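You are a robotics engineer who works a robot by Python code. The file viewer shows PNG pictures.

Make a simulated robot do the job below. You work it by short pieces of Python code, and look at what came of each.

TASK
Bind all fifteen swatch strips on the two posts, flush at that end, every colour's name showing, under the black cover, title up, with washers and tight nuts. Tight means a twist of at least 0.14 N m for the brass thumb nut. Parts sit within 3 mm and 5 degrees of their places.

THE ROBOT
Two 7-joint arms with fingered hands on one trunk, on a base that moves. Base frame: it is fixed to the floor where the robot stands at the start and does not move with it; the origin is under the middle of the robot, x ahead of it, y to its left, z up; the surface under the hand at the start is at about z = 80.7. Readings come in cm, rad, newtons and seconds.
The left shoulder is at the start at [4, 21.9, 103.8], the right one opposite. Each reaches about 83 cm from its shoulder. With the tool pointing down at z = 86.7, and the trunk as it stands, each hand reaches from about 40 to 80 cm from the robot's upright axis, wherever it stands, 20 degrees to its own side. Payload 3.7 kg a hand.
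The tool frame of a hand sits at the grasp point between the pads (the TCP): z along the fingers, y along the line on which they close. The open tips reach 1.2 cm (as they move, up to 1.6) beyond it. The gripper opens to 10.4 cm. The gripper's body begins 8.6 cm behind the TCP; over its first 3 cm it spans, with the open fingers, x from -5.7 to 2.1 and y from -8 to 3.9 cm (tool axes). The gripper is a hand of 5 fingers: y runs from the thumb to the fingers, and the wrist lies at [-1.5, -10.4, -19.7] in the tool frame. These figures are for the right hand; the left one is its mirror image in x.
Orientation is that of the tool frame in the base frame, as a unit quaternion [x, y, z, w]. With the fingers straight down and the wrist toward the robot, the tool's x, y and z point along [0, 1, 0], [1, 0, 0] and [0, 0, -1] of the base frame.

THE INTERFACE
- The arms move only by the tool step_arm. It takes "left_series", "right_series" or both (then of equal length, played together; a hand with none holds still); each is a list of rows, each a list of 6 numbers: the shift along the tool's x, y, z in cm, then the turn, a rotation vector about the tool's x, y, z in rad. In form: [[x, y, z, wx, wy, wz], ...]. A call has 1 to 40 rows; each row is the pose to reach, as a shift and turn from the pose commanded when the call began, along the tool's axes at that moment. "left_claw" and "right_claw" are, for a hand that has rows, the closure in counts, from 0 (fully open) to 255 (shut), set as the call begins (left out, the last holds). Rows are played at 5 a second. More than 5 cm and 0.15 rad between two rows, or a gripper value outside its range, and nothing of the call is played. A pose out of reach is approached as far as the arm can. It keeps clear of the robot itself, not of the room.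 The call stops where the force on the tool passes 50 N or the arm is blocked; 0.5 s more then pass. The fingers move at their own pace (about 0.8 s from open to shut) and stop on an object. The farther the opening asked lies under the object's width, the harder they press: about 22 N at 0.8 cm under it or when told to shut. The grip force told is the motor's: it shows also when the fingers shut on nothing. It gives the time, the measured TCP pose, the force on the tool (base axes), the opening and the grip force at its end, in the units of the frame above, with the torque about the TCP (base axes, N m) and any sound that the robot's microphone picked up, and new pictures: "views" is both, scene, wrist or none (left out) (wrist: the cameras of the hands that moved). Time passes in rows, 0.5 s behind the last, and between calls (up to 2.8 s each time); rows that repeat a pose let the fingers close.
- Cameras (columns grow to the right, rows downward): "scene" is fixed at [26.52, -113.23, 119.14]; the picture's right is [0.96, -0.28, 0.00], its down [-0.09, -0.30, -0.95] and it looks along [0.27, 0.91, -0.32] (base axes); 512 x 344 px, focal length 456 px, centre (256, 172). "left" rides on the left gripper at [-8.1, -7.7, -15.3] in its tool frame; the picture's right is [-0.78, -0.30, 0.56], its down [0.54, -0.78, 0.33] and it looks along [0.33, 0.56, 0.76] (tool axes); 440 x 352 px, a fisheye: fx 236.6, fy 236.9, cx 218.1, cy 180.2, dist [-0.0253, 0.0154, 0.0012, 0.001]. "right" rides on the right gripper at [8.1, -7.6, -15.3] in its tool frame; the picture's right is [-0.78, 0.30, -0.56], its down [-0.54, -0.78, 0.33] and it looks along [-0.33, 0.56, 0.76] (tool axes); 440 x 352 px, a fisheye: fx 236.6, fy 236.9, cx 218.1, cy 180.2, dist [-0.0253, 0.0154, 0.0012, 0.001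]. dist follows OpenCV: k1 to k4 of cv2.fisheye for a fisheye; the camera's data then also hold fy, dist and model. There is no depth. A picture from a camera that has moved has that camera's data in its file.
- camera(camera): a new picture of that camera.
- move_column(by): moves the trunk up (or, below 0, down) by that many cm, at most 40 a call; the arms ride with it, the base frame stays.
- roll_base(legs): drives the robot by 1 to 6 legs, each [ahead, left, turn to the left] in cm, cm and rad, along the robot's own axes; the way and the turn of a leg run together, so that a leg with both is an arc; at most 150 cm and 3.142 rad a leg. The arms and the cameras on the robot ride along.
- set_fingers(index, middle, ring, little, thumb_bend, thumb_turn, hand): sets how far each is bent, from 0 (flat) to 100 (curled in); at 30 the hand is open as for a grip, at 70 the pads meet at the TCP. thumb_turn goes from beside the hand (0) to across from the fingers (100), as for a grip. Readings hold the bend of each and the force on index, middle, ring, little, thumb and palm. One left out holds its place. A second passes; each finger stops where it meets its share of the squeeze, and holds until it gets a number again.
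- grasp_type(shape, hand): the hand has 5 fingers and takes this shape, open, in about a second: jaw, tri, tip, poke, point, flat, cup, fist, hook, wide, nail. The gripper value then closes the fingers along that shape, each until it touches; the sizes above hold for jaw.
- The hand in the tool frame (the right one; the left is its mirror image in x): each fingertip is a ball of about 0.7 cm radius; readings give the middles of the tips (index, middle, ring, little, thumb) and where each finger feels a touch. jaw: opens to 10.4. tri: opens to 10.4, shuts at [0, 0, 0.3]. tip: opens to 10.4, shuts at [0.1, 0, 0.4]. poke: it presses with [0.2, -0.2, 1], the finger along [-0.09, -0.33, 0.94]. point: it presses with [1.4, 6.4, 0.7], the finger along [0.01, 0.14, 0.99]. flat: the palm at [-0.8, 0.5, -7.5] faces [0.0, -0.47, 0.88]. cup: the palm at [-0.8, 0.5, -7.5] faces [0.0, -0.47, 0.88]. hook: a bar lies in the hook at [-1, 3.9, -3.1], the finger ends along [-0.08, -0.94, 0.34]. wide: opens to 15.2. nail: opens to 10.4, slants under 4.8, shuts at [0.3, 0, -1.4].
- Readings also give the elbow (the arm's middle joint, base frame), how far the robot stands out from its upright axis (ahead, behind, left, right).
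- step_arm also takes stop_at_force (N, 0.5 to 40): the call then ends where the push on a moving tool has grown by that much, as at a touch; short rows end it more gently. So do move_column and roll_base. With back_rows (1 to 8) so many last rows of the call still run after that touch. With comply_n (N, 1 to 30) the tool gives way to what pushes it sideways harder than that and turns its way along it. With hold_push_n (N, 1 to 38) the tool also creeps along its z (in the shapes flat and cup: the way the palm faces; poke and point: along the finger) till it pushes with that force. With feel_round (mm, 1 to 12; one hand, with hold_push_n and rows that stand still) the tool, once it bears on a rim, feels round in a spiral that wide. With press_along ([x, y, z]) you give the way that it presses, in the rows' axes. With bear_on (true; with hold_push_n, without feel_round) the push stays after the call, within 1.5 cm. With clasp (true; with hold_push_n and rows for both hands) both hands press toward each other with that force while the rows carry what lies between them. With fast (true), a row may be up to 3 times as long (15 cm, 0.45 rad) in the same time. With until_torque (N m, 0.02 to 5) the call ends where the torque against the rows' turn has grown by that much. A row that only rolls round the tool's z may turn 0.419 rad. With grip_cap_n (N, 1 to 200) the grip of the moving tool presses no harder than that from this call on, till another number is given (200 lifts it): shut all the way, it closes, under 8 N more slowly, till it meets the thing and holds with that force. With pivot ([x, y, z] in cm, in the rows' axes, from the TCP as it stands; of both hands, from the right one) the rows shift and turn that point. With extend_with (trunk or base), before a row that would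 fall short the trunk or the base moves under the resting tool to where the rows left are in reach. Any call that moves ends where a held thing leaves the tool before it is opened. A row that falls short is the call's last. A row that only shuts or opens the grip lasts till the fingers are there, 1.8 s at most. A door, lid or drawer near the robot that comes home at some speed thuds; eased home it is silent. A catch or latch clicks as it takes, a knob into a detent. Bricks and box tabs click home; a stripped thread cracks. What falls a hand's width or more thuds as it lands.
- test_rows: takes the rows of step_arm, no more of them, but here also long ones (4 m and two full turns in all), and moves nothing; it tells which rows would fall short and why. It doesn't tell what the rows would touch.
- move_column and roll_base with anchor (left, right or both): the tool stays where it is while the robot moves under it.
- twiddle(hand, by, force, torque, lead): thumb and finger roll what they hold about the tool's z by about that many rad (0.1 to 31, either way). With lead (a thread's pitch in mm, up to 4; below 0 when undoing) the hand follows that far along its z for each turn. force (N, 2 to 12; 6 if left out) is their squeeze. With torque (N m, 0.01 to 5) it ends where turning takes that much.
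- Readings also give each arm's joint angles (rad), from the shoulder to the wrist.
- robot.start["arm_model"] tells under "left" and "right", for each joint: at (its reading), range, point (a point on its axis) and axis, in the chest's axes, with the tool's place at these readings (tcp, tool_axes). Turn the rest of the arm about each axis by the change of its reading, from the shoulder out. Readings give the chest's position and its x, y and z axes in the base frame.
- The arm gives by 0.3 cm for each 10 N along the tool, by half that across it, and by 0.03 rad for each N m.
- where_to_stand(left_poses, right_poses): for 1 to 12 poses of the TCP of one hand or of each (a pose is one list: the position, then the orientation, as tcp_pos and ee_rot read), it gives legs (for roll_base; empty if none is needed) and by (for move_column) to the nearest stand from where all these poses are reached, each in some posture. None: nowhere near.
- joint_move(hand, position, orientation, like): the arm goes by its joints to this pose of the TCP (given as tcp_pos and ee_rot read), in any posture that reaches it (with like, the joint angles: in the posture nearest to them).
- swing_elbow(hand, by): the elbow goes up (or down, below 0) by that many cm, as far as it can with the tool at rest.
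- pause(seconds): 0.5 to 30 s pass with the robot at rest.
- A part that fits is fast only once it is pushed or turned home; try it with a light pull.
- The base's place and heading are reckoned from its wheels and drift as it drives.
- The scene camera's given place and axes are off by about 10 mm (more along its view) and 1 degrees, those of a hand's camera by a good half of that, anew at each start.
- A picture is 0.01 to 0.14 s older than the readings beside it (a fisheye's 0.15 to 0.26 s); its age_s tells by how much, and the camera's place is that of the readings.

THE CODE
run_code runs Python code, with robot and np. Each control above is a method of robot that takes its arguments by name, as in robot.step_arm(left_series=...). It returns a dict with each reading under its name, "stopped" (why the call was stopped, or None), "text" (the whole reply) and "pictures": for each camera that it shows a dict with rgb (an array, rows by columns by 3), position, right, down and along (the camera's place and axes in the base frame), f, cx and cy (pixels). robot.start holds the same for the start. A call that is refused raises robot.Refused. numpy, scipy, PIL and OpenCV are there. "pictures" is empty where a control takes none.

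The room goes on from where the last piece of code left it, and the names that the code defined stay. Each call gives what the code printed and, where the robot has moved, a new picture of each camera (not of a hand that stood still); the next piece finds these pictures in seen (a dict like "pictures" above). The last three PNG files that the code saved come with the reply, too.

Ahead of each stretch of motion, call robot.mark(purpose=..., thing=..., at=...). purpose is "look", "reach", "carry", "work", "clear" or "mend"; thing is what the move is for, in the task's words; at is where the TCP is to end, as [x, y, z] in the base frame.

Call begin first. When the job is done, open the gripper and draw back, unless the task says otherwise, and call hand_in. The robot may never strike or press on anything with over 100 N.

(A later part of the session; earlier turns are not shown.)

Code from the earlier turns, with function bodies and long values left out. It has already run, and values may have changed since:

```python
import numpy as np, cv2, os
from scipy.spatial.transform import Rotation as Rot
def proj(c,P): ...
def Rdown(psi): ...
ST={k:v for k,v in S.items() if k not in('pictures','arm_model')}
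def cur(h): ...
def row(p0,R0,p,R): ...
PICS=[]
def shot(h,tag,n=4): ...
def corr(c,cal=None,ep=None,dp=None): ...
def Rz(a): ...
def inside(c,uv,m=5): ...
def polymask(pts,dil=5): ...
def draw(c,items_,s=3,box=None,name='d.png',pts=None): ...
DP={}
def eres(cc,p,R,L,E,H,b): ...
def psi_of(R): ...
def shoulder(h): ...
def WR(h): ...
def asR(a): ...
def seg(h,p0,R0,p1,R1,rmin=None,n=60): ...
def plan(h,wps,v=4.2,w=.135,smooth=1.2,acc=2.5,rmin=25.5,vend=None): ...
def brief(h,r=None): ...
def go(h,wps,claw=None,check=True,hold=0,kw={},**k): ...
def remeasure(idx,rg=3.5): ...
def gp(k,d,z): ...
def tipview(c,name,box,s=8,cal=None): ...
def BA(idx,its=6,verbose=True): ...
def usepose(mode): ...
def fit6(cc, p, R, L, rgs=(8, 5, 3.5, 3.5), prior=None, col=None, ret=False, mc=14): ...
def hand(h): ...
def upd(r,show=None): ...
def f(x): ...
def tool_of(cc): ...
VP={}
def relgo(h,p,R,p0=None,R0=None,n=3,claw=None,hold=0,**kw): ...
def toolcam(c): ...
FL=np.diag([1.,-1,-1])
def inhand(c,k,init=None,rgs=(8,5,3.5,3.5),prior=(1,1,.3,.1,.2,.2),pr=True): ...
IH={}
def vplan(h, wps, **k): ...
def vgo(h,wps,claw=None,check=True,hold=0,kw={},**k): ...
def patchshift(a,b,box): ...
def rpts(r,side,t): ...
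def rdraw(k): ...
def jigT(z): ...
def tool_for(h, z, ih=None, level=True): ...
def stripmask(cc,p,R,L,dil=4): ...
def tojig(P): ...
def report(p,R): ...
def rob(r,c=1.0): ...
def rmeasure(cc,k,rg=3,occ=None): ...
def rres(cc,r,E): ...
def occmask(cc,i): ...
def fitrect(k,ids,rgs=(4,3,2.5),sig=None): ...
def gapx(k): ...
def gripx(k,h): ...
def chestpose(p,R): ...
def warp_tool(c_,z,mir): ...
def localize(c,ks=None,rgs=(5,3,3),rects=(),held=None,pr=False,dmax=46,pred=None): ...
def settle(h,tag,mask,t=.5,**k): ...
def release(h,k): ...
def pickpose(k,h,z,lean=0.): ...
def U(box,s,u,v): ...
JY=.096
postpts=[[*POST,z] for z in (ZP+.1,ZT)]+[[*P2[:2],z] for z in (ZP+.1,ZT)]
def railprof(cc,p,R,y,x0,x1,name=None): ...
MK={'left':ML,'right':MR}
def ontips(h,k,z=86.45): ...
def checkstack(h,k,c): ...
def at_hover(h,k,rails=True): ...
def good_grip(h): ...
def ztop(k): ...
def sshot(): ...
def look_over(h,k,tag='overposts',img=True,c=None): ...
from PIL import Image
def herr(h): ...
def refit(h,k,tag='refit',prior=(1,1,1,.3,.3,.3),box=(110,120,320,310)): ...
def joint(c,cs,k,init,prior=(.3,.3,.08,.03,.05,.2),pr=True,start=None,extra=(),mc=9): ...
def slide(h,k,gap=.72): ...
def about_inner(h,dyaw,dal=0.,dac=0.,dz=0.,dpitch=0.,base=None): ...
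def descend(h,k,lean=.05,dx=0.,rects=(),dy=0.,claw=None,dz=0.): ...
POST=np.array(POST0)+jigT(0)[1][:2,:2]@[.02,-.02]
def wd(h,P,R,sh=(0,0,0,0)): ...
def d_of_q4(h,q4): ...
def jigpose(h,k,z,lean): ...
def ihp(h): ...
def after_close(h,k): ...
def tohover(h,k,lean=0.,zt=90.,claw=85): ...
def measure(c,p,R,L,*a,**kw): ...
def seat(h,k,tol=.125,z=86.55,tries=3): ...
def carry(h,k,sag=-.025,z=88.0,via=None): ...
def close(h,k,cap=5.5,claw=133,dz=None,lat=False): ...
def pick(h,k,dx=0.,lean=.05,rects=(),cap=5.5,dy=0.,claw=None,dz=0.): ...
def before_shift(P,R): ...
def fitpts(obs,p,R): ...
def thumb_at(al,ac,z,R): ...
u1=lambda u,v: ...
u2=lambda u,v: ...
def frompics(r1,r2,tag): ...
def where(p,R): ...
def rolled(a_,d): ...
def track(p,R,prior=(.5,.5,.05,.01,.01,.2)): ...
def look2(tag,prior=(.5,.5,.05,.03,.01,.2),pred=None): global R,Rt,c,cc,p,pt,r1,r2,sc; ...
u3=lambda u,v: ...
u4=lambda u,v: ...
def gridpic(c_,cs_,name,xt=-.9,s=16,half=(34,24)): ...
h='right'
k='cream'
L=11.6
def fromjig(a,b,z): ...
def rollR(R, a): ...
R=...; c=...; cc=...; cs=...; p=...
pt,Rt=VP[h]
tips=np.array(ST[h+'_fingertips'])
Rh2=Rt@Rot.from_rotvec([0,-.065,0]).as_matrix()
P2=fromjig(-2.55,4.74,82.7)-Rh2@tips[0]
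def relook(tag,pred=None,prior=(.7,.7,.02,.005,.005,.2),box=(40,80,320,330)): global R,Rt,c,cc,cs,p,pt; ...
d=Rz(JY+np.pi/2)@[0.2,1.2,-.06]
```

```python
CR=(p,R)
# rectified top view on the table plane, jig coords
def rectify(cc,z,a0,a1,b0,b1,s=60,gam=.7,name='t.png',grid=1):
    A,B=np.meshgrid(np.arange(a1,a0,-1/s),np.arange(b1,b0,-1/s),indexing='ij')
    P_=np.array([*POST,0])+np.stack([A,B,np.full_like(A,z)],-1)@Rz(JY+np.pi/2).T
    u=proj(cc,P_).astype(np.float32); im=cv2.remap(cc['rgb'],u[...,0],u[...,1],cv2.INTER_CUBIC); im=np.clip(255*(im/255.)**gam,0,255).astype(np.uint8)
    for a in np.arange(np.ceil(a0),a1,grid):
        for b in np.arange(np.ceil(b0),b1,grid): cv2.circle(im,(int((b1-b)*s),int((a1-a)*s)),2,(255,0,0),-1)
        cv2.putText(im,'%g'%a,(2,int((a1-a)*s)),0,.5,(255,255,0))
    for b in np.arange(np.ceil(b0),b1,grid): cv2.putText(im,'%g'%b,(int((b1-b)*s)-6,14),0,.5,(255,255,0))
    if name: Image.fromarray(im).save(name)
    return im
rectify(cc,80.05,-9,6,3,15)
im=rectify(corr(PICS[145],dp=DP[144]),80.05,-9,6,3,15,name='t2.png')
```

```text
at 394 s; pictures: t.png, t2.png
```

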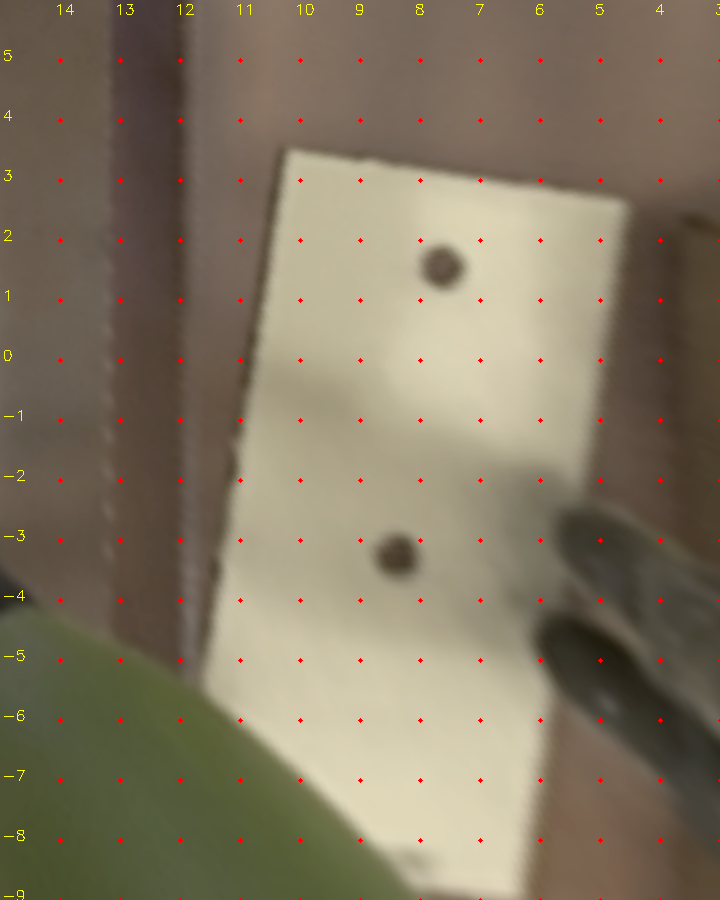

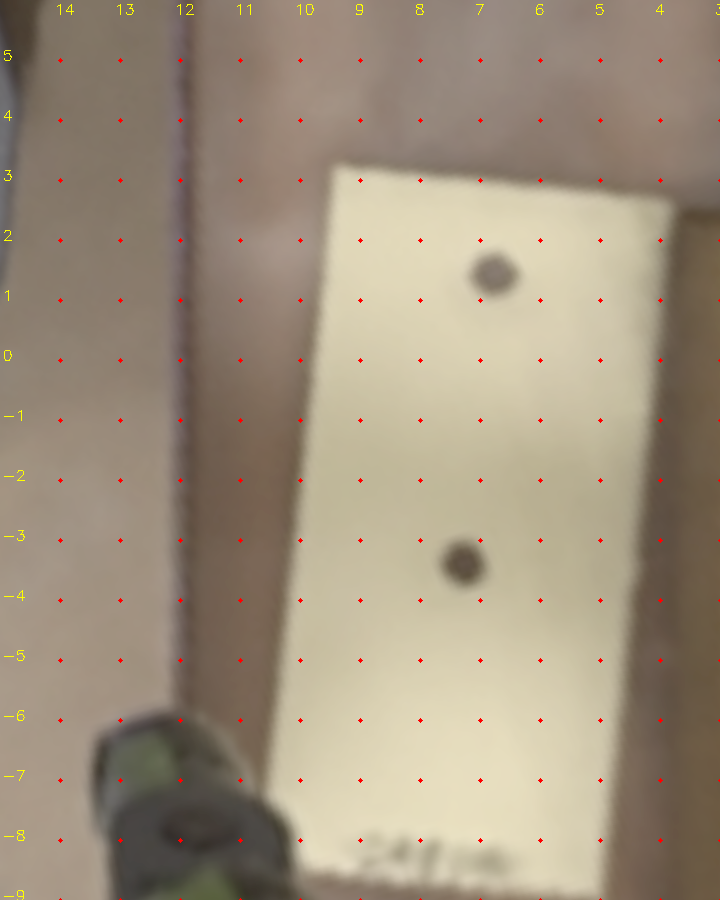

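```python
d=Rz(JY+np.pi/2)@[0.0,1.3,-.01]
print(robot.test_rows(right_series=[row(pt,Rt,pt+d,Rt)])['text'])
relgo(h,pt+d,Rt,n=4,hold=1,stop_at_force=6); hand(h); relook('drawn2',pred=(p+d*[.9,.9,0],R))
```

```text
right hand would fall short: row 1 (row 1: the arm would meet the robot's body; short by 0.9 cm and 0.0 rad; the last pose is in reach with the trunk moved by 15.0 cm; with extend_with the robot looks for a place from which the rows are in reach)
right fingertips at the last pose, as now bent (base frame): [[28.9, -6.7, 80.8], [29.0, -8.4, 80.7], [21.0, -9.0, 85.6], [20.8, -10.0, 86.3], [17.7, -6.6, 78.9]]
{'tcp_pos': [23.7, -6.92, 80.04], 'force': [0.0, -0.4, 1.0], 'finger_gap': 9.78, 'grasp_force': 0.9, 'bend': [30.0, 28.0, 95.0, 96.0, 41.0, 97.0], 'finger forces': [0.1, 1.4, 0.1, 0.0, 0.0, 0.0], 'fingertips': [[0.72, 6.12, 0.1], [-1.06, 6.19, 0.42], [-2.49, -0.66, -5.62], [-3.66, -0.75, -6.16], [0.05, -5.21, 0.32]], 'touch': [None, [-1.09, 6.13, 0.84], None, None, None]}
loc [-0.124  0.242 -0.17  -0.    -0.     0.   ] {'white': (59, 0.13)} {'board': [(0, 41, 0.4), (1, 9, 0.4)]} [0.059 0.025 0.04  0.001 0.001 0.002]
outer hole (along,across,z) [ 1.569  8.106 80.231] inner [ 1.638  8.918 80.235] roll,pitch,yaw [ 0.0041  0.0004 -0.1703]
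{'n': [21, 14, 12, 0], 'holes': 1, 'med': 0.21, 'sd': array([0.023, 0.013, 0.02 , 0.003, 0.004, 0.005])}
corners [[3.52, 10.61, 80.24], [2.57, 5.09, 80.22], [-7.91, 12.58, 80.25], [-8.86, 7.06, 80.23]] com [-2.67  8.84 80.23]
tips jig [[-2.43, 6.22, 80.72], [-4.22, 6.42, 80.53], [-1.23, 17.33, 78.73]] thumb in strip [-4.32  8.61 -1.53]
touch jig [None, [-4.28, 6.42, 80.11], None, None, None]
at 395 s; pictures: scene, right, r.png, s.png
```

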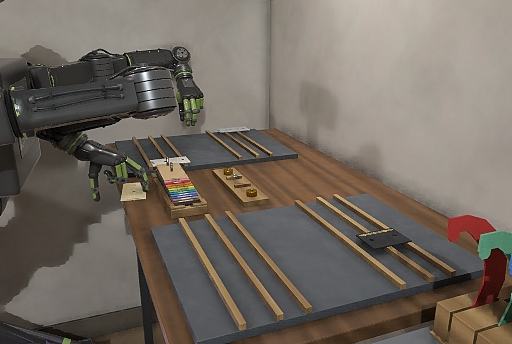

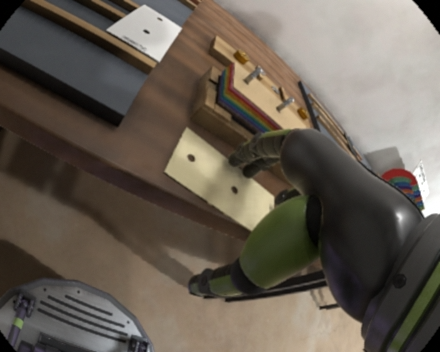

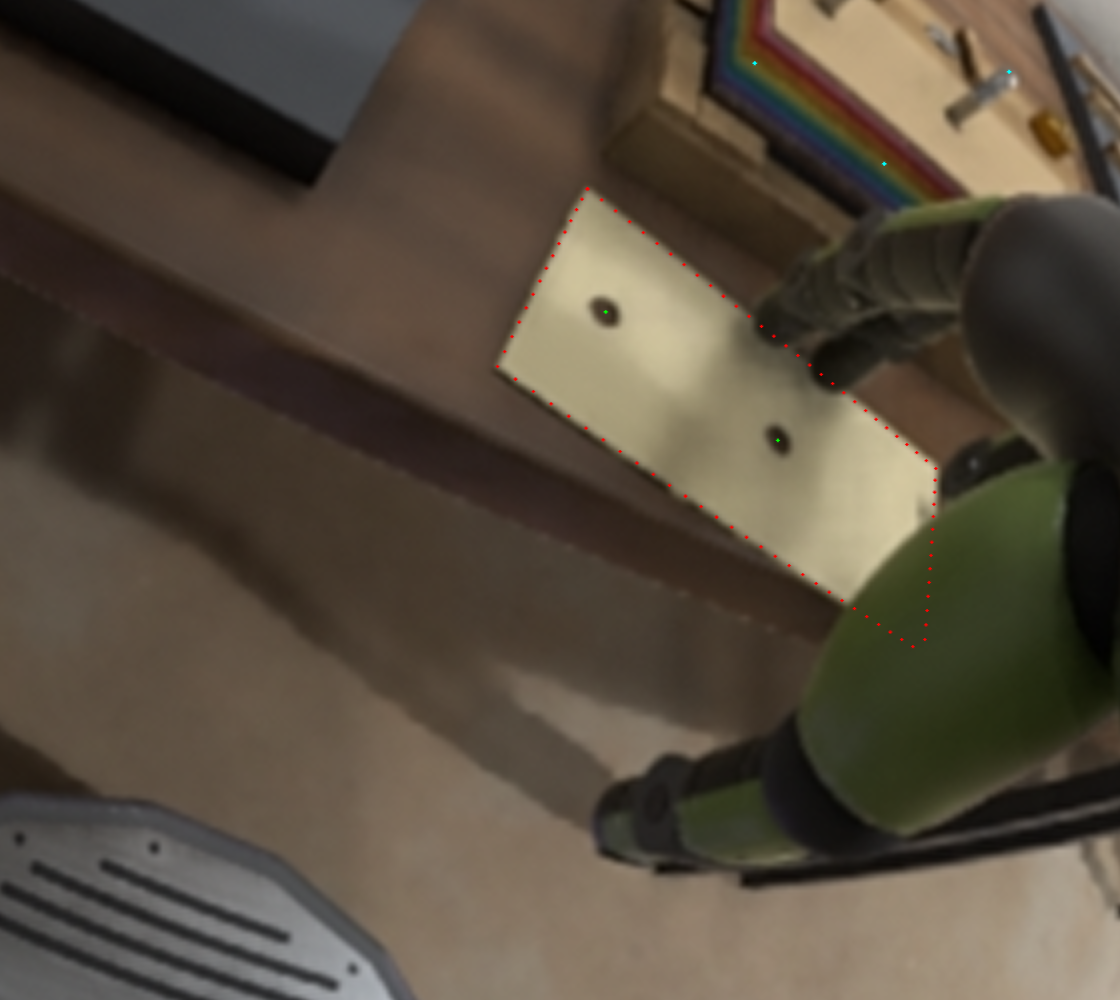

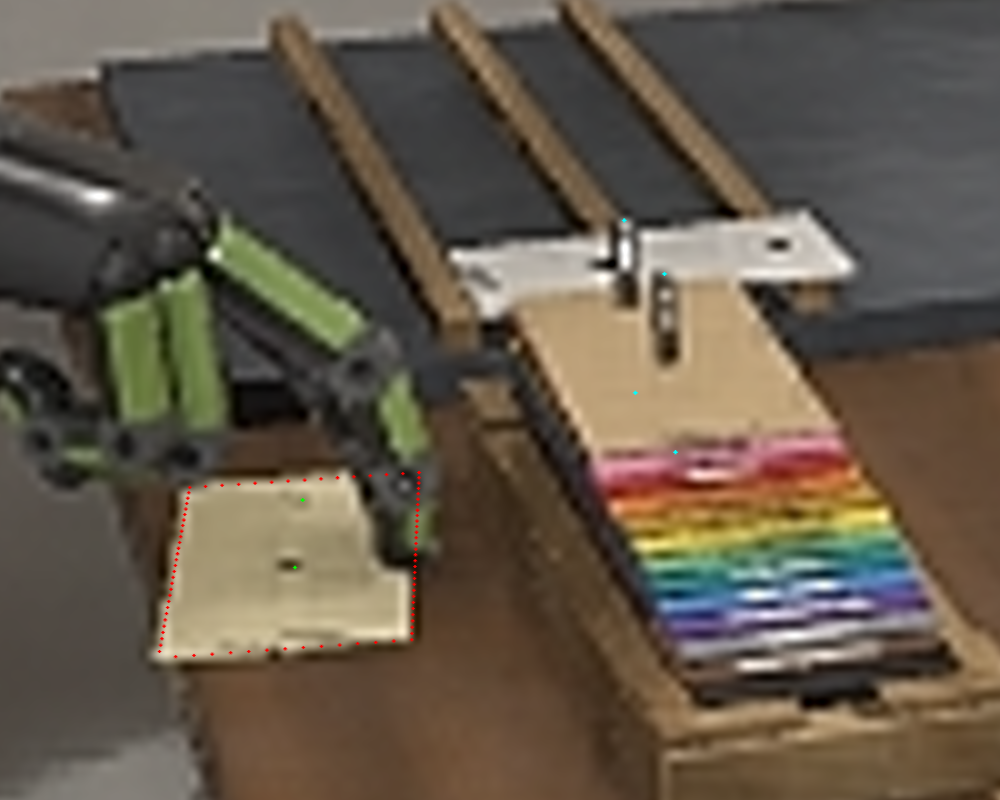

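```python
tips=np.array(ST[h+'_fingertips']); print(robot.test_rows(right_series=[[0]*6])['text']); p0,R0=cur(h); print(np.round(p0+tips@R0.T,2))
def pivpose(dj,yaw,lean,roll):
    R1=Rz(yaw)@Rt@Rot.from_rotvec([roll,lean,0]).as_matrix(); q=pt+Rt@tips[1]+Rz(JY+np.pi/2)@dj; return q-R1@tips[1],R1
for yaw,lean,roll in [(0,.065,0),(.06,.065,0),(.06,.065,.02),(.1,.065,0),(.1,.1,.0),(0,0,.06),(0,.065,.03)]:
    P_,R_=pivpose([0,1.1,0],yaw,lean,roll); rw=np.array(row(pt,Rt,P_,R_))
    print(yaw,lean,roll,robot.test_rows(right_series=[list(map(float,rw*s)) for s in(.25,.5,.75,1)])['text'][:150].split('\n')[0])
```

```text
every row is in reach
right fingertips at the last pose, as now bent (base frame): [[29.7, -6.6, 80.9], [29.7, -8.4, 80.7], [21.9, -8.9, 85.6], [21.6, -9.9, 86.3], [18.5, -6.5, 79.0]]
[[ 29.8   -6.64  80.89]
 [ 29.77  -8.44  80.69]
 [ 21.97  -8.93  85.62]
 [ 21.7  -10.05  86.22]
 [ 18.63  -6.53  78.88]]
0 0.065 0 right hand would fall short: row 1, 2, 3, 4 (row 1: the arm would meet the robot's body; short by 0.3 cm and 0.017 rad; the last pose is in reach with
0.06 0.065 0 right hand would fall short: row 1, 2, 3, 4 (row 1: the arm would meet the robot's body; short by 0.3 cm and 0.017 rad; the last pose is in reach with
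0.06 0.065 0.02 right hand would fall short: row 2, 3, 4 (row 2: the arm would meet the robot's body; short by 0.6 cm and 0.052 rad; the last pose is in reach with th
0.1 0.065 0 right hand would fall short: row 1, 2, 3, 4 (row 1: the arm would meet the robot's body; short by 0.4 cm and 0.035 rad; the last pose is in reach with
0.1 0.1 0.0 right hand would fall short: row 1, 2, 3, 4 (row 1: the arm would meet the robot's body; short by 0.4 cm and 0.035 rad; the last pose is in reach with
0 0 0.06 every row is in reach
0 0.065 0.03 right hand would fall short: row 2, 3, 4 (row 2: the arm would meet the robot's body; short by 0.6 cm and 0.035 rad; the last pose is in reach with th
at 395 s; pictures: scene
```

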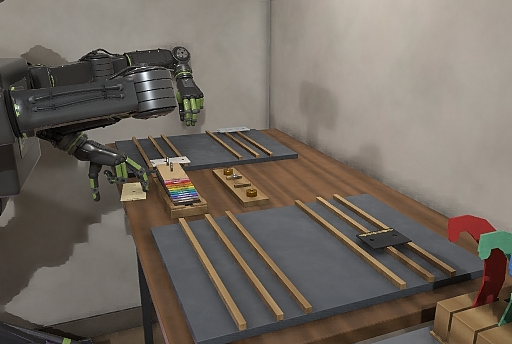

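```python
P_,R_=pivpose([0,1.1,-.02],0,0,.07); p_old=p.copy()
relgo(h,P_,R_,n=4,hold=1,stop_at_force=6); hand(h); relook('drawn3',pred=(p+Rz(JY+np.pi/2)@[0,.8,0],R))
```

```text
{'tcp_pos': [22.6, -6.99, 80.47], 'force': [0.4, -0.2, 2.5], 'finger_gap': 9.78, 'grasp_force': 0.8, 'bend': [30.0, 28.0, 95.0, 96.0, 41.0, 97.0], 'finger forces': [0.1, 1.8, 0.0, 0.0, 0.1, 0.1], 'fingertips': [[0.72, 6.12, 0.1], [-1.01, 6.2, 0.3], [-2.49, -0.66, -5.62], [-3.66, -0.75, -6.16], [0.05, -5.21, 0.32]], 'touch': [None, [-1.03, 6.16, 0.81], None, None, None]}
loc [-0.114  0.161 -0.104  0.001 -0.001 -0.   ] {'white': (48, 0.25)} {'board': [(0, 43, 0.6), (1, 42, 1.4), (3, 11, -0.3)]} [0.054 0.027 0.039 0.001 0.001 0.002]
outer hole (along,across,z) [ 1.725  9.184 80.235] inner [ 1.81  10.087 80.236] roll,pitch,yaw [-0.      0.0003 -0.1894]
{'n': [21, 14, 12, 0], 'holes': 1, 'med': 0.17, 'sd': array([0.022, 0.013, 0.02 , 0.004, 0.005, 0.005])}
corners [[3.73, 11.65, 80.23], [2.67, 6.15, 80.23], [-7.67, 13.84, 80.24], [-8.72, 8.34, 80.24]] com [-2.5   9.99 80.24]
tips jig [[-2.33, 7.4, 80.68], [-4.06, 7.61, 80.59], [-1.08, 18.62, 79.47]] thumb in strip [-4.54  8.74 -0.76]
touch jig [None, [-4.11, 7.62, 80.08], None, None, None]
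at 396 s; pictures: scene, right, r.png, s.png
```

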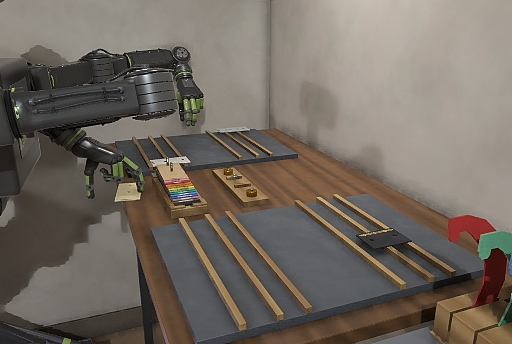

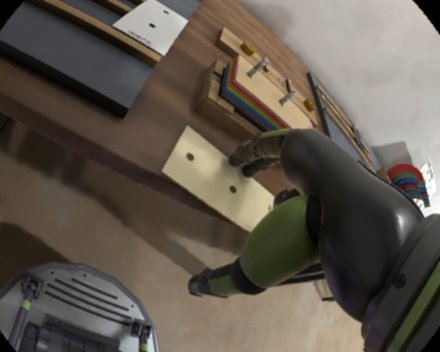

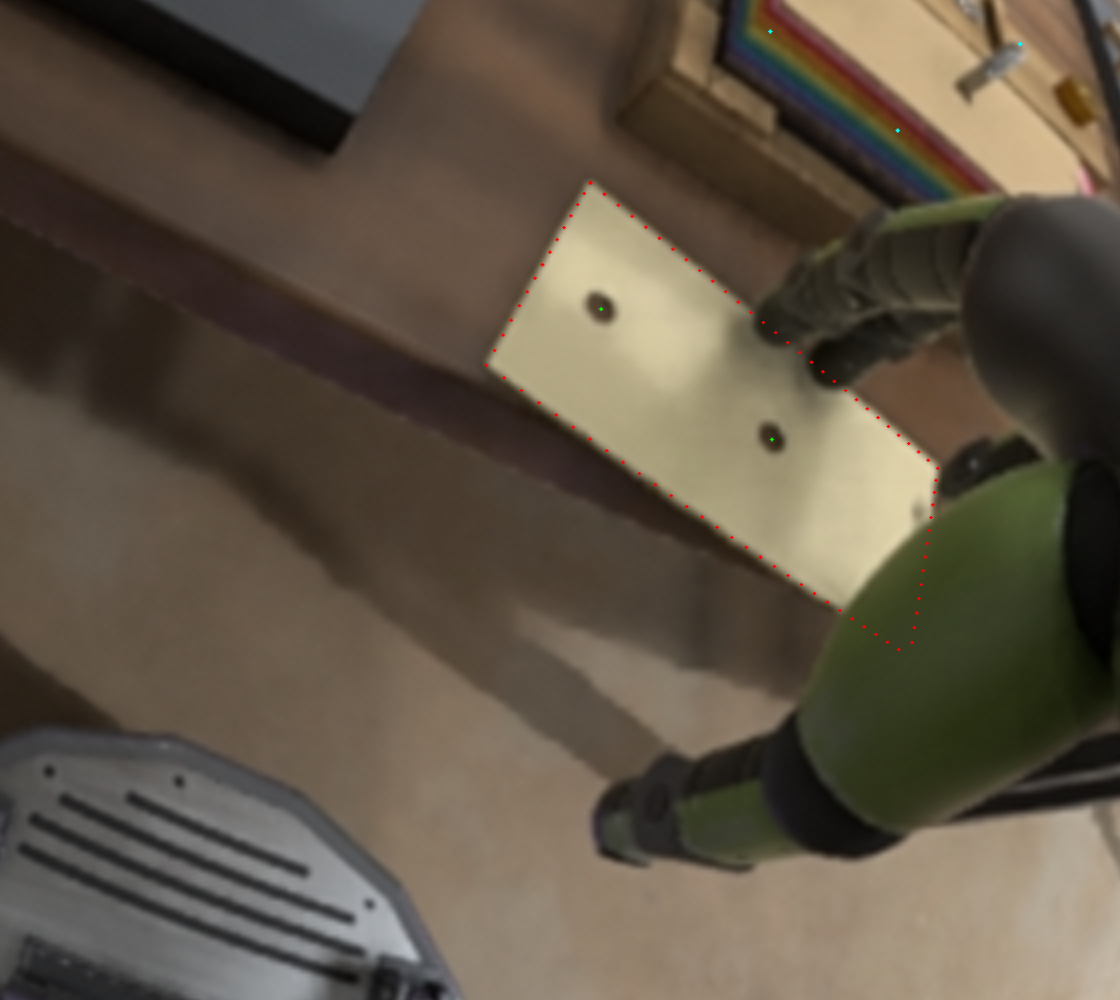

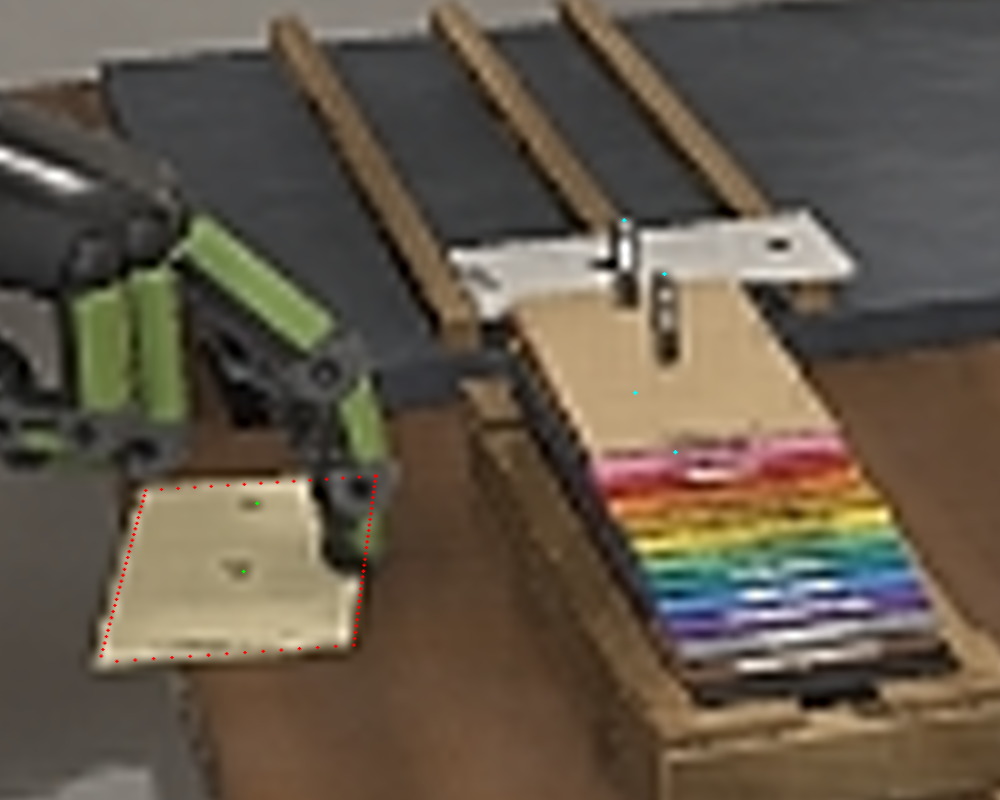

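```python
CR=(p.copy(),Rz(np.arctan2(R[1,0],R[0,0]))); p,R=CR; yw=np.arctan2(R[1,0],R[0,0])
com=p+R@[1.5-L/2,0,0]; Rg=rollR(Rdown(yw-np.pi/2),.02); Pg=com-R[:,1]*.15; Pg[2]=81.15; print(Pg,yw-np.pi/2)
robot.mark(purpose='mend',thing='cream swatch strip',at=[float(x) for x in Pg])
vgo(h,[(pt+[0.1,0,1.0],Rt),(np.array([pt[0]+.6,pt[1],82.9]),Rg)],v=1.2,w=.04,smooth=.3,acc=1.5)
vgo(h,[(Pg+[0,0,1.7],Rg),(Pg+[0,0,.7],Rg)],v=.9,w=.04,smooth=.4,acc=1.5,claw=115,hold=3,kw=dict(stop_at_force=3)); hand(h)
relook('above cream',pred=CR)
```

```text
[26.03861264 -7.01297947 81.15      ] -0.09344309274532181
right t 397.6 p [23.07 -6.99 83.05] psi -0.0947 tilt [-0.006 -0.011] F [-0.5, 0.1, -0.4] gap 9.78 grip 0.0 q [ 1.74 -0.01 -1.68  2.38 -1.94  1.9  -0.7 ] chest z 103.32
right t 400.1 p [26.07 -7.25 82.1 ] psi -0.0934 tilt [-0.008 -0.012] F [0.0, -0.3, -0.7] gap 5.78 grip 0.1 q [ 1.85  0.04 -1.8   2.33 -1.97  1.7  -0.75] chest z 103.29
{'tcp_pos': [26.07, -7.25, 82.1], 'force': [0.0, -0.3, -0.7], 'finger_gap': 5.78, 'grasp_force': 0.1, 'bend': [48.0, 48.0, 95.0, 96.0, 48.0, 100.0], 'finger forces': [0.1, 0.1, 0.0, 0.0, 0.1, 0.1], 'fingertips': [[0.91, 3.54, 0.44], [-0.87, 3.59, 0.41], [-2.49, -0.66, -5.62], [-3.66, -0.75, -6.16], [0.08, -3.76, 0.26]]}
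loc [-0.148  0.28  -0.211  0.     0.002 -0.002] {'white': (64, 0.21)} {'board': [(0, 51, 0.4), (1, 51, 0.2), (3, 15, 0.0)]} [0.034 0.021 0.036 0.001 0.001 0.001]
outer hole (along,across,z) [ 1.892  9.278 80.235] inner [ 1.972 10.149 80.236] roll,pitch,yaw [ 0.0013  0.0001 -0.1827]
{'n': [11, 23, 12, 0], 'holes': 2, 'med': 0.1, 'sd': array([0.013, 0.011, 0.019, 0.004, 0.004, 0.004])}
corners [[3.88, 11.76, 80.24], [2.86, 6.25, 80.23], [-7.53, 13.87, 80.24], [-8.55, 8.36, 80.23]] com [-2.34 10.06 80.24]
tips jig [[-2.34, 6.25, 81.43], [-4.09, 6.54, 81.47], [-1.76, 13.58, 81.52]] thumb in strip [-4.37  3.57  1.28]
at 400 s; pictures: scene, right, r.png, s.png
```

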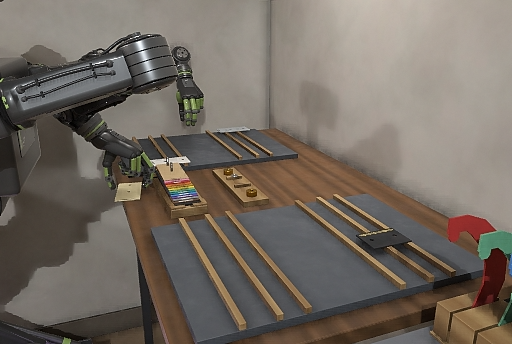

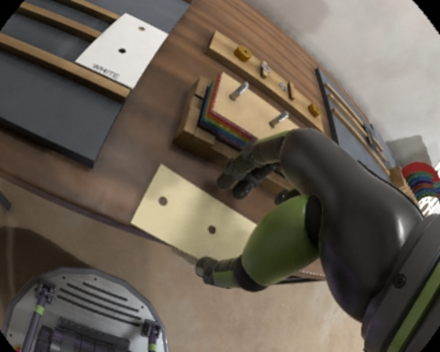

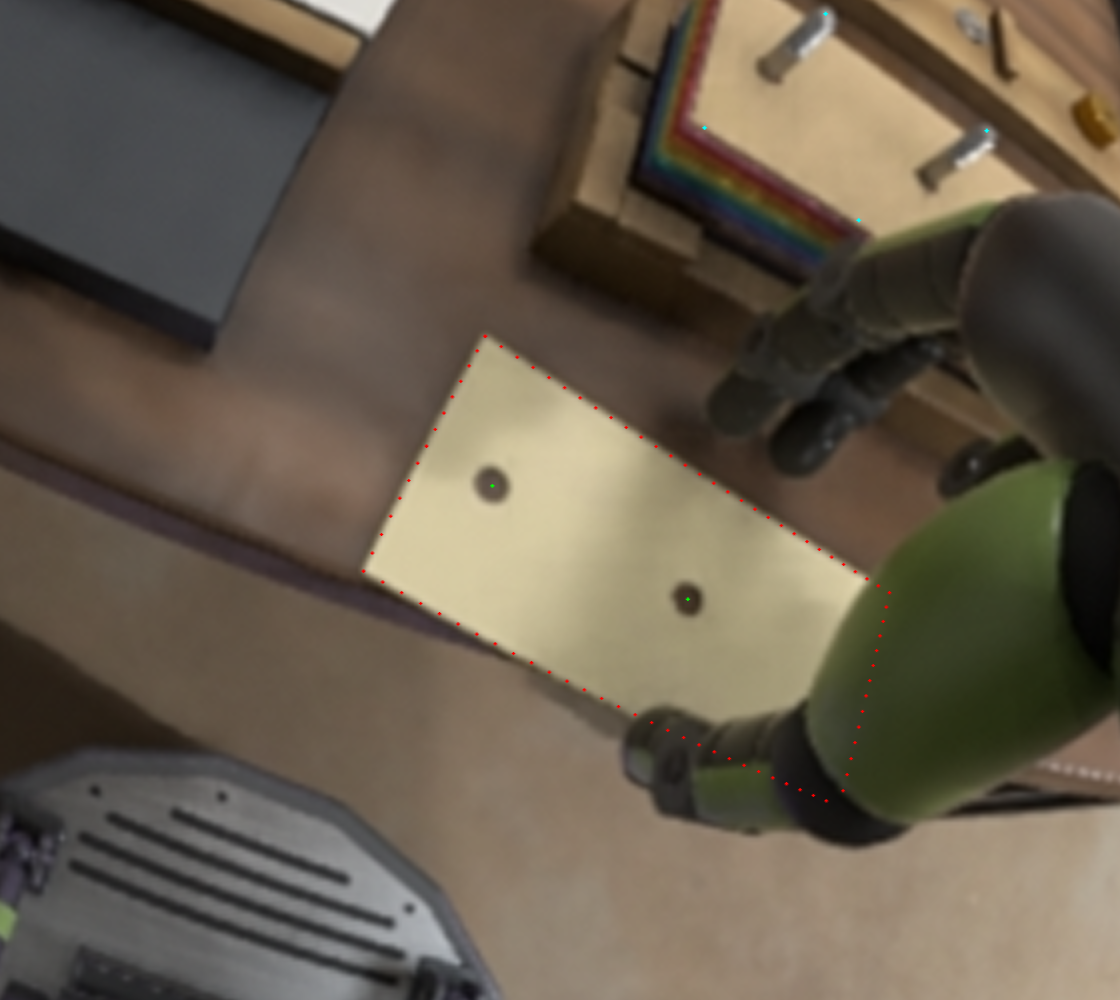

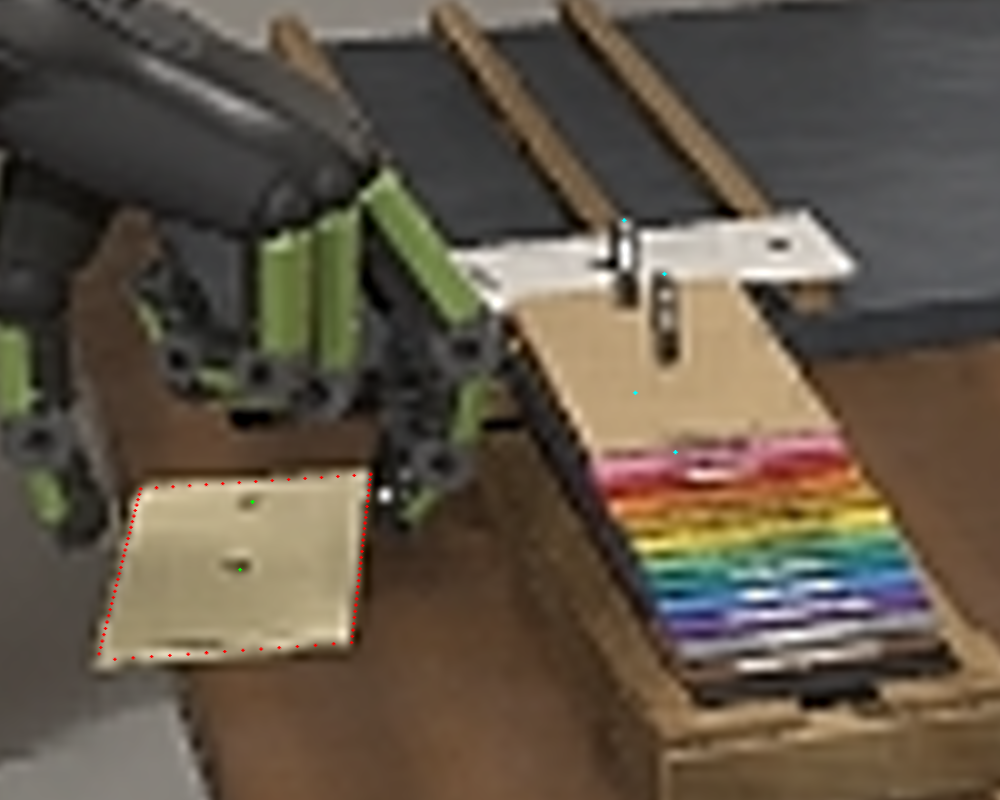

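```python
CR=(p.copy(),Rz(np.arctan2(R[1,0],R[0,0]))); p,R=CR; yw=np.arctan2(R[1,0],R[0,0])
com=p+R@[1.5-L/2,0,0]; Rg=rollR(Rdown(yw-np.pi/2),.015); Pg=com-R[:,1]*.1; Pg[2]=80.9
vgo(h,[(Pg,Rg)],v=.2,w=.04,acc=1,hold=1,kw=dict(stop_at_force=1.8)); hand(h)
relook('nails down',pred=CR)
```

```text
STOPPED: stopped in row 7 (right hand): the force on the tool changed by as much as was asked; the commanded pose now lies on the row's line, as far along as the tool got
right t 402.0 p [26.23 -6.9  81.05] psi -0.0849 tilt [-0.001 -0.017] F [-0.7, -0.9, 1.4] gap 5.77 grip 0.0 q [ 1.83  0.03 -1.83  2.33 -2.01  1.69 -0.74] chest z 103.29
{'tcp_pos': [26.23, -6.9, 81.05], 'force': [-0.7, -0.9, 1.4], 'finger_gap': 5.77, 'grasp_force': 0.0, 'bend': [48.0, 48.0, 95.0, 96.0, 48.0, 100.0], 'finger forces': [0.0, 1.2, 0.0, 0.2, 0.0, 0.1], 'fingertips': [[0.91, 3.54, 0.44], [-0.87, 3.59, 0.41], [-2.49, -0.66, -5.62], [-3.66, -0.75, -6.16], [0.08, -3.76, 0.26]], 'touch': [None, [-1.29, 3.52, 1.2], None, None, None]}
loc [-0.213  0.099 -0.088  0.     0.    -0.003] {'white': (64, 0.19)} {'board': [(0, 51, 0.4), (1, 57, 0.2), (3, 16, 0.2)]} [0.034 0.02  0.035 0.001 0.001 0.001]
outer hole (along,across,z) [ 1.902  9.254 80.233] inner [ 1.981 10.122 80.229] roll,pitch,yaw [ 0.0021 -0.001  -0.1822]
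{'n': [11, 15, 12, 0], 'holes': 2, 'med': 0.15, 'sd': array([0.013, 0.01 , 0.019, 0.005, 0.004, 0.004])}
corners [[3.88, 11.74, 80.24], [2.87, 6.23, 80.23], [-7.52, 13.84, 80.23], [-8.54, 8.33, 80.22]] com [-2.33 10.03 80.23]
tips jig [[-1.98, 6.14, 80.52], [-3.74, 6.41, 80.54], [-1.47, 13.47, 80.58]] thumb in strip [-4.08  3.54  0.34]
touch jig [None, [-4.14, 6.55, 79.75], None, None, None]
at 402 s; pictures: scene, right, r.png, s.png
```

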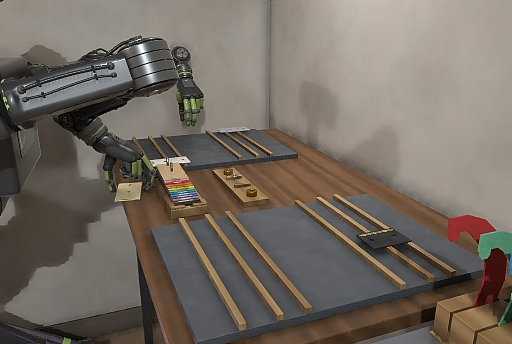

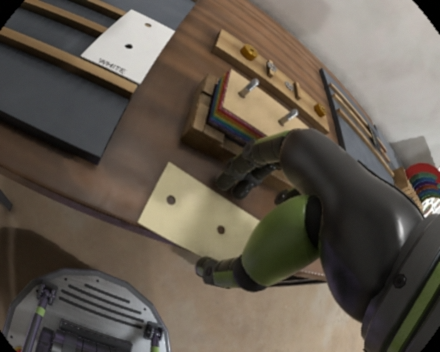

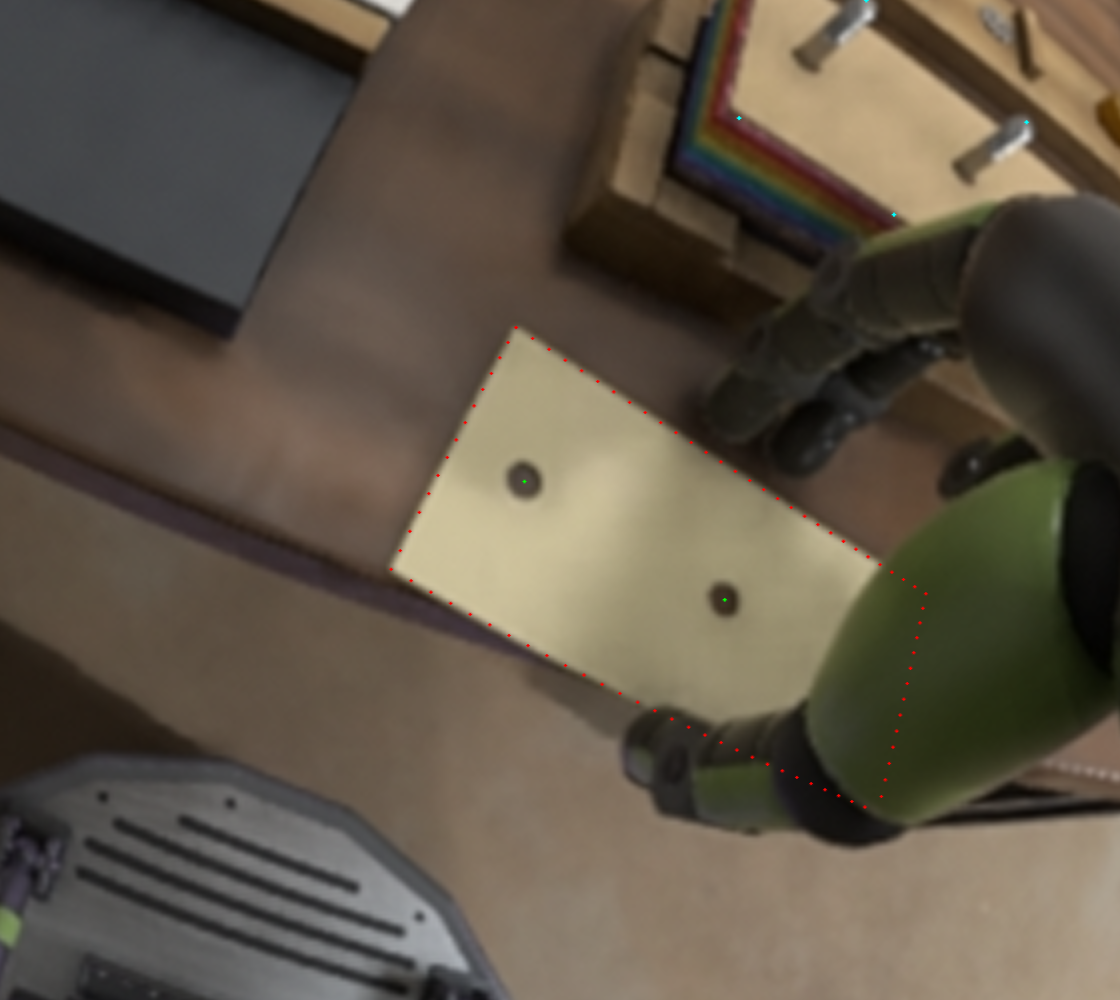

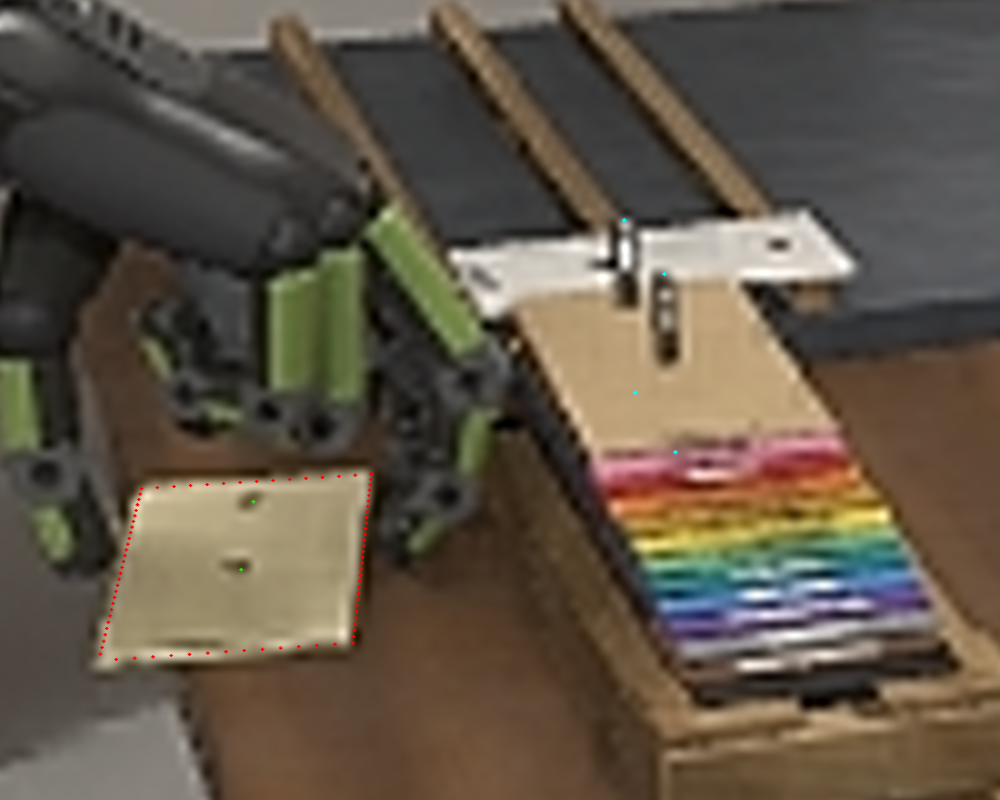

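```python
upd(robot.step_arm(right_series=[[0]*6]*8,right_claw=185,grip_cap_n=6)); hand(h)
relook('nail grip',pred=CR,prior=(.7,.7,.15,.05,.02,.2))
```

```text
{'tcp_pos': [26.18, -6.79, 81.31], 'force': [-0.8, 0.4, 2.5], 'finger_gap': 3.99, 'grasp_force': 6.1, 'bend': [57.0, 55.0, 100.0, 100.0, 54.0, 100.0], 'finger forces': [1.6, 2.0, 0.0, 0.0, 5.3, 0.0], 'fingertips': [[0.97, 2.37, 0.42], [-0.89, 2.64, 0.37], [-2.5, -0.49, -6.43], [-3.53, -0.67, -6.99], [0.0, -2.97, 0.29]], 'touch': [[1.24, 2.43, 1.1], [-0.5, 2.39, 1.09], None, None, [-0.46, -3.12, 1.03]]}
loc [-0.149  0.238 -0.127 -0.     0.    -0.   ] {'white': (64, 0.13)} {'board': [(0, 50, 0.4), (1, 57, 0.2), (3, 16, 0.1)]} [0.034 0.02  0.035 0.001 0.001 0.001]
outer hole (along,across,z) [ 1.938  9.442 80.27 ] inner [ 2.022 10.335 80.271] roll,pitch,yaw [ 0.0107 -0.0008 -0.1875]
{'n': [8, 16, 12, 0], 'holes': 2, 'med': 0.15, 'sd': array([0.032, 0.02 , 0.075, 0.011, 0.009, 0.005])}
corners [[3.93, 11.91, 80.3], [2.89, 6.41, 80.24], [-7.46, 14.08, 80.3], [-8.51, 8.57, 80.24]] com [-2.29 10.24 80.27]
tips jig [[-1.7, 7.34, 80.62], [-3.58, 7.41, 80.67], [-1.69, 12.77, 80.68]] thumb in strip [-4.19  2.6   0.39]
touch jig [[-1.45, 7.22, 79.94], [-3.15, 7.58, 79.95], None, None, [-2.12, 12.99, 79.94]]
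at 404 s; pictures: scene, right, r.png, s.png
```

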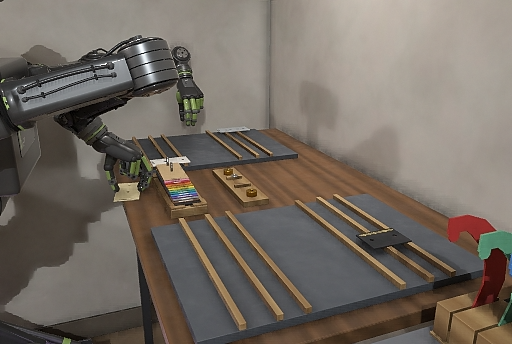

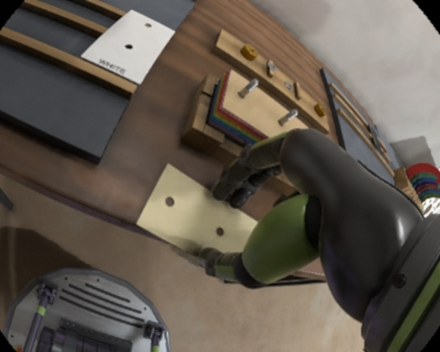

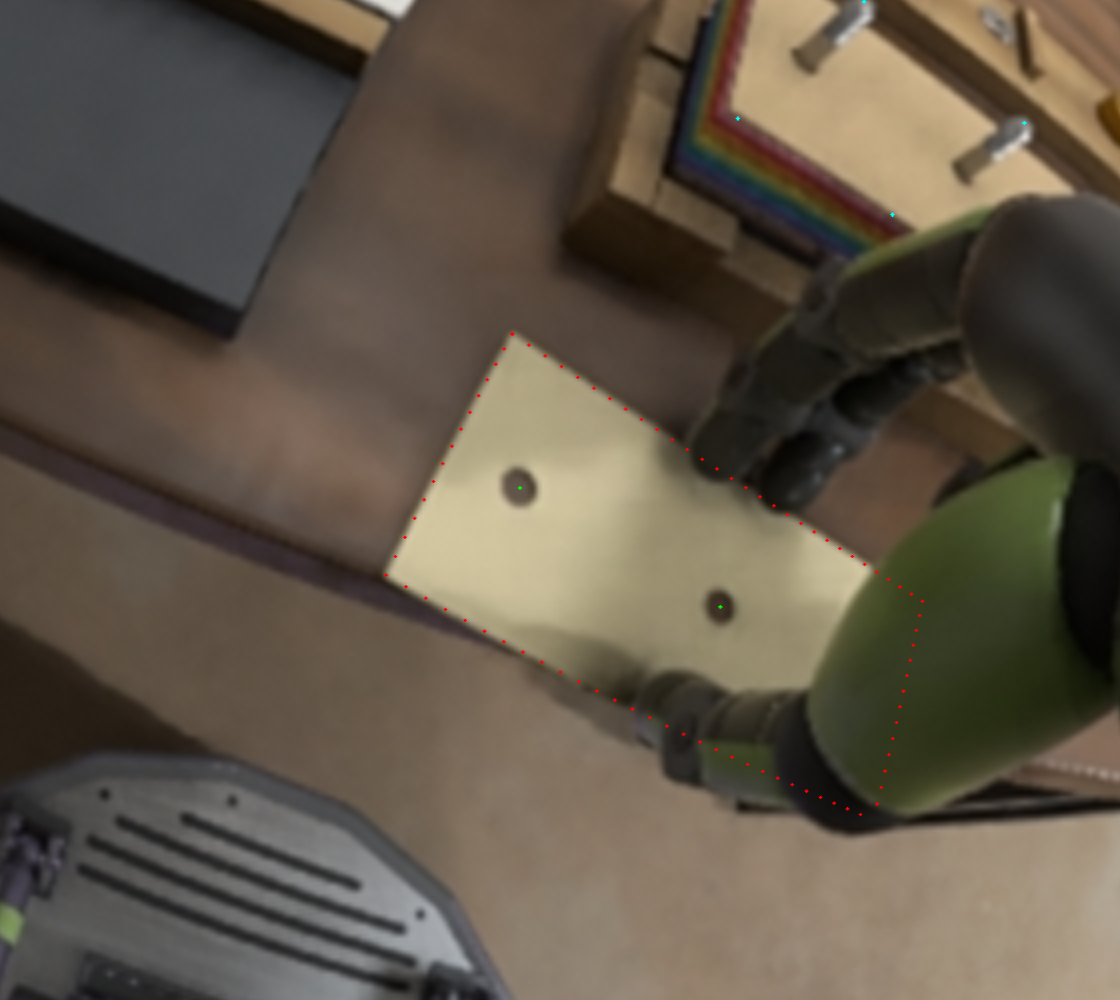

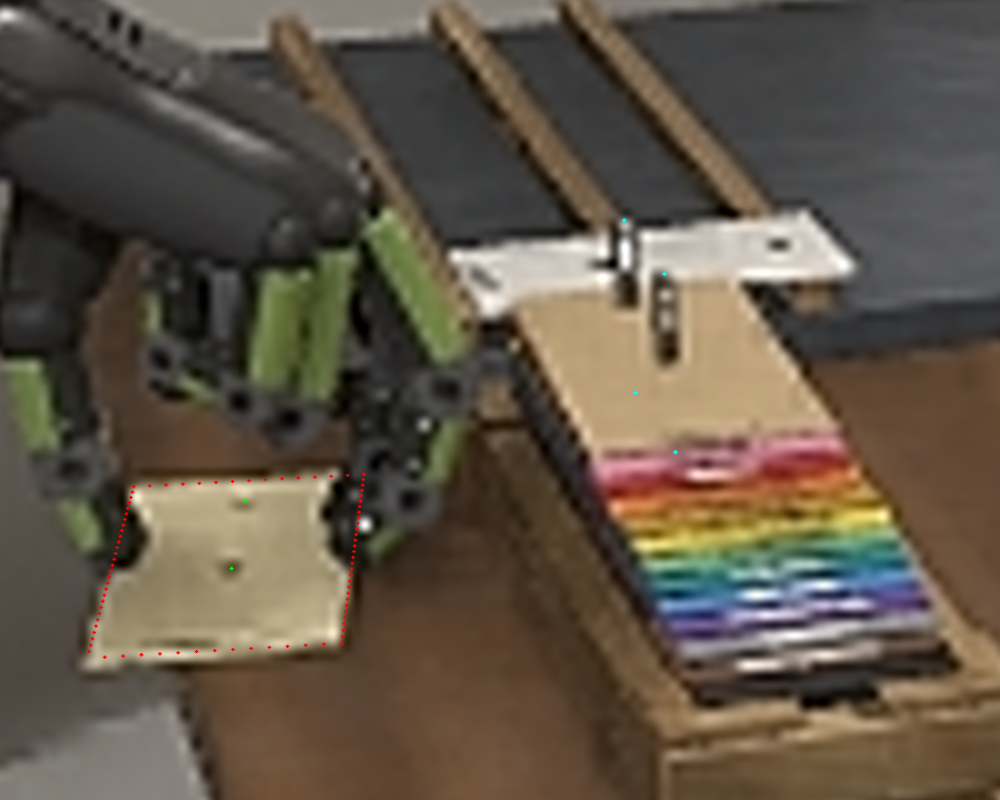

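```python
IH[h]=(Rt.T@(p-pt),Rt.T@R); ih_before=IH[h]; print(np.round(IH[h][0],3),np.round(Rot.from_matrix(FL@IH[h][1]).as_rotvec(),4))
jx=Rz(JY+np.pi/2)
robot.mark(purpose='carry',thing='cream swatch strip',at=[35.9,-7.8,85.8])
vgo(h,[(pt+jx@[0,-.15,.4],Rt),(pt+jx@[0,-.9,1.3],Rt)],v=.6,w=.04,smooth=.15,acc=1.5,check=False); hand(h)
c=shot(h,'lifted cream'); c['mask']=MK[h]['grip']; IH[h]=inhand(c,k,prior=(1,1,.3,.05,.1,.2)); cs=sshot()
cc,_=localize(c,rects=['board'],held=k,pr=True,pred=VP[h]); VP[h]=pt,Rt=tool_of(cc); p,R=pt+Rt@IH[h][0],Rt@IH[h][1]; report(p,R)
draw(cc,[(p,R,L)],s=4,box=(40,80,320,330),name='r.png',pts=postpts); draw(corr(cs),[(p,R,L)],s=10,box=(105,135,205,215),name='s.png',pts=postpts)
```

```text
[ 4.171 -0.361  0.747] [ 0.0223  0.0031 -0.0055]
right t 405.3 p [27.07 -6.84 82.5 ] psi -0.0863 tilt [ 0.001 -0.016] F [0.7, 0.4, 0.1] gap 3.96 grip 6.4 q [ 1.86  0.06 -1.8   2.31 -1.98  1.68 -0.79] chest z 103.29
{'tcp_pos': [27.07, -6.84, 82.5], 'force': [0.7, 0.4, 0.1], 'finger_gap': 3.96, 'grasp_force': 6.4, 'bend': [57.0, 55.0, 100.0, 100.0, 54.0, 100.0], 'finger forces': [1.7, 2.2, 0.1, 0.1, 4.2, 0.0], 'fingertips': [[0.97, 2.37, 0.42], [-0.89, 2.69, 0.39], [-2.5, -0.49, -6.43], [-3.53, -0.67, -6.99], [-0.07, -2.84, 0.28]], 'touch': [[1.27, 2.48, 1.04], [-0.52, 2.5, 1.1], None, None, [-0.57, -3.06, 1.19]]}
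in hand [ 4.193 -0.38   0.735] roll,pitch,yaw [ 0.0116  0.0006 -0.0008] {'n': [10, 16, 12, 0], 'holes': 2, 'med': 0.15, 'sd': array([0.02 , 0.037, 0.088, 0.012, 0.011, 0.006])}
loc [-0.224  0.2   -0.269 -0.002  0.001 -0.001] {'white': (65, 0.15)} {'board': [(0, 50, 0.3), (1, 47, 0.2), (3, 11, -0.1)]} [0.033 0.019 0.037 0.001 0.001 0.001]
outer hole (along,across,z) [ 1.926  8.634 81.344] inner [ 2.007  9.507 81.34 ] roll,pitch,yaw [-0.0009 -0.0006 -0.1833]
at 405 s; pictures: scene, right, r.png, s.png
```

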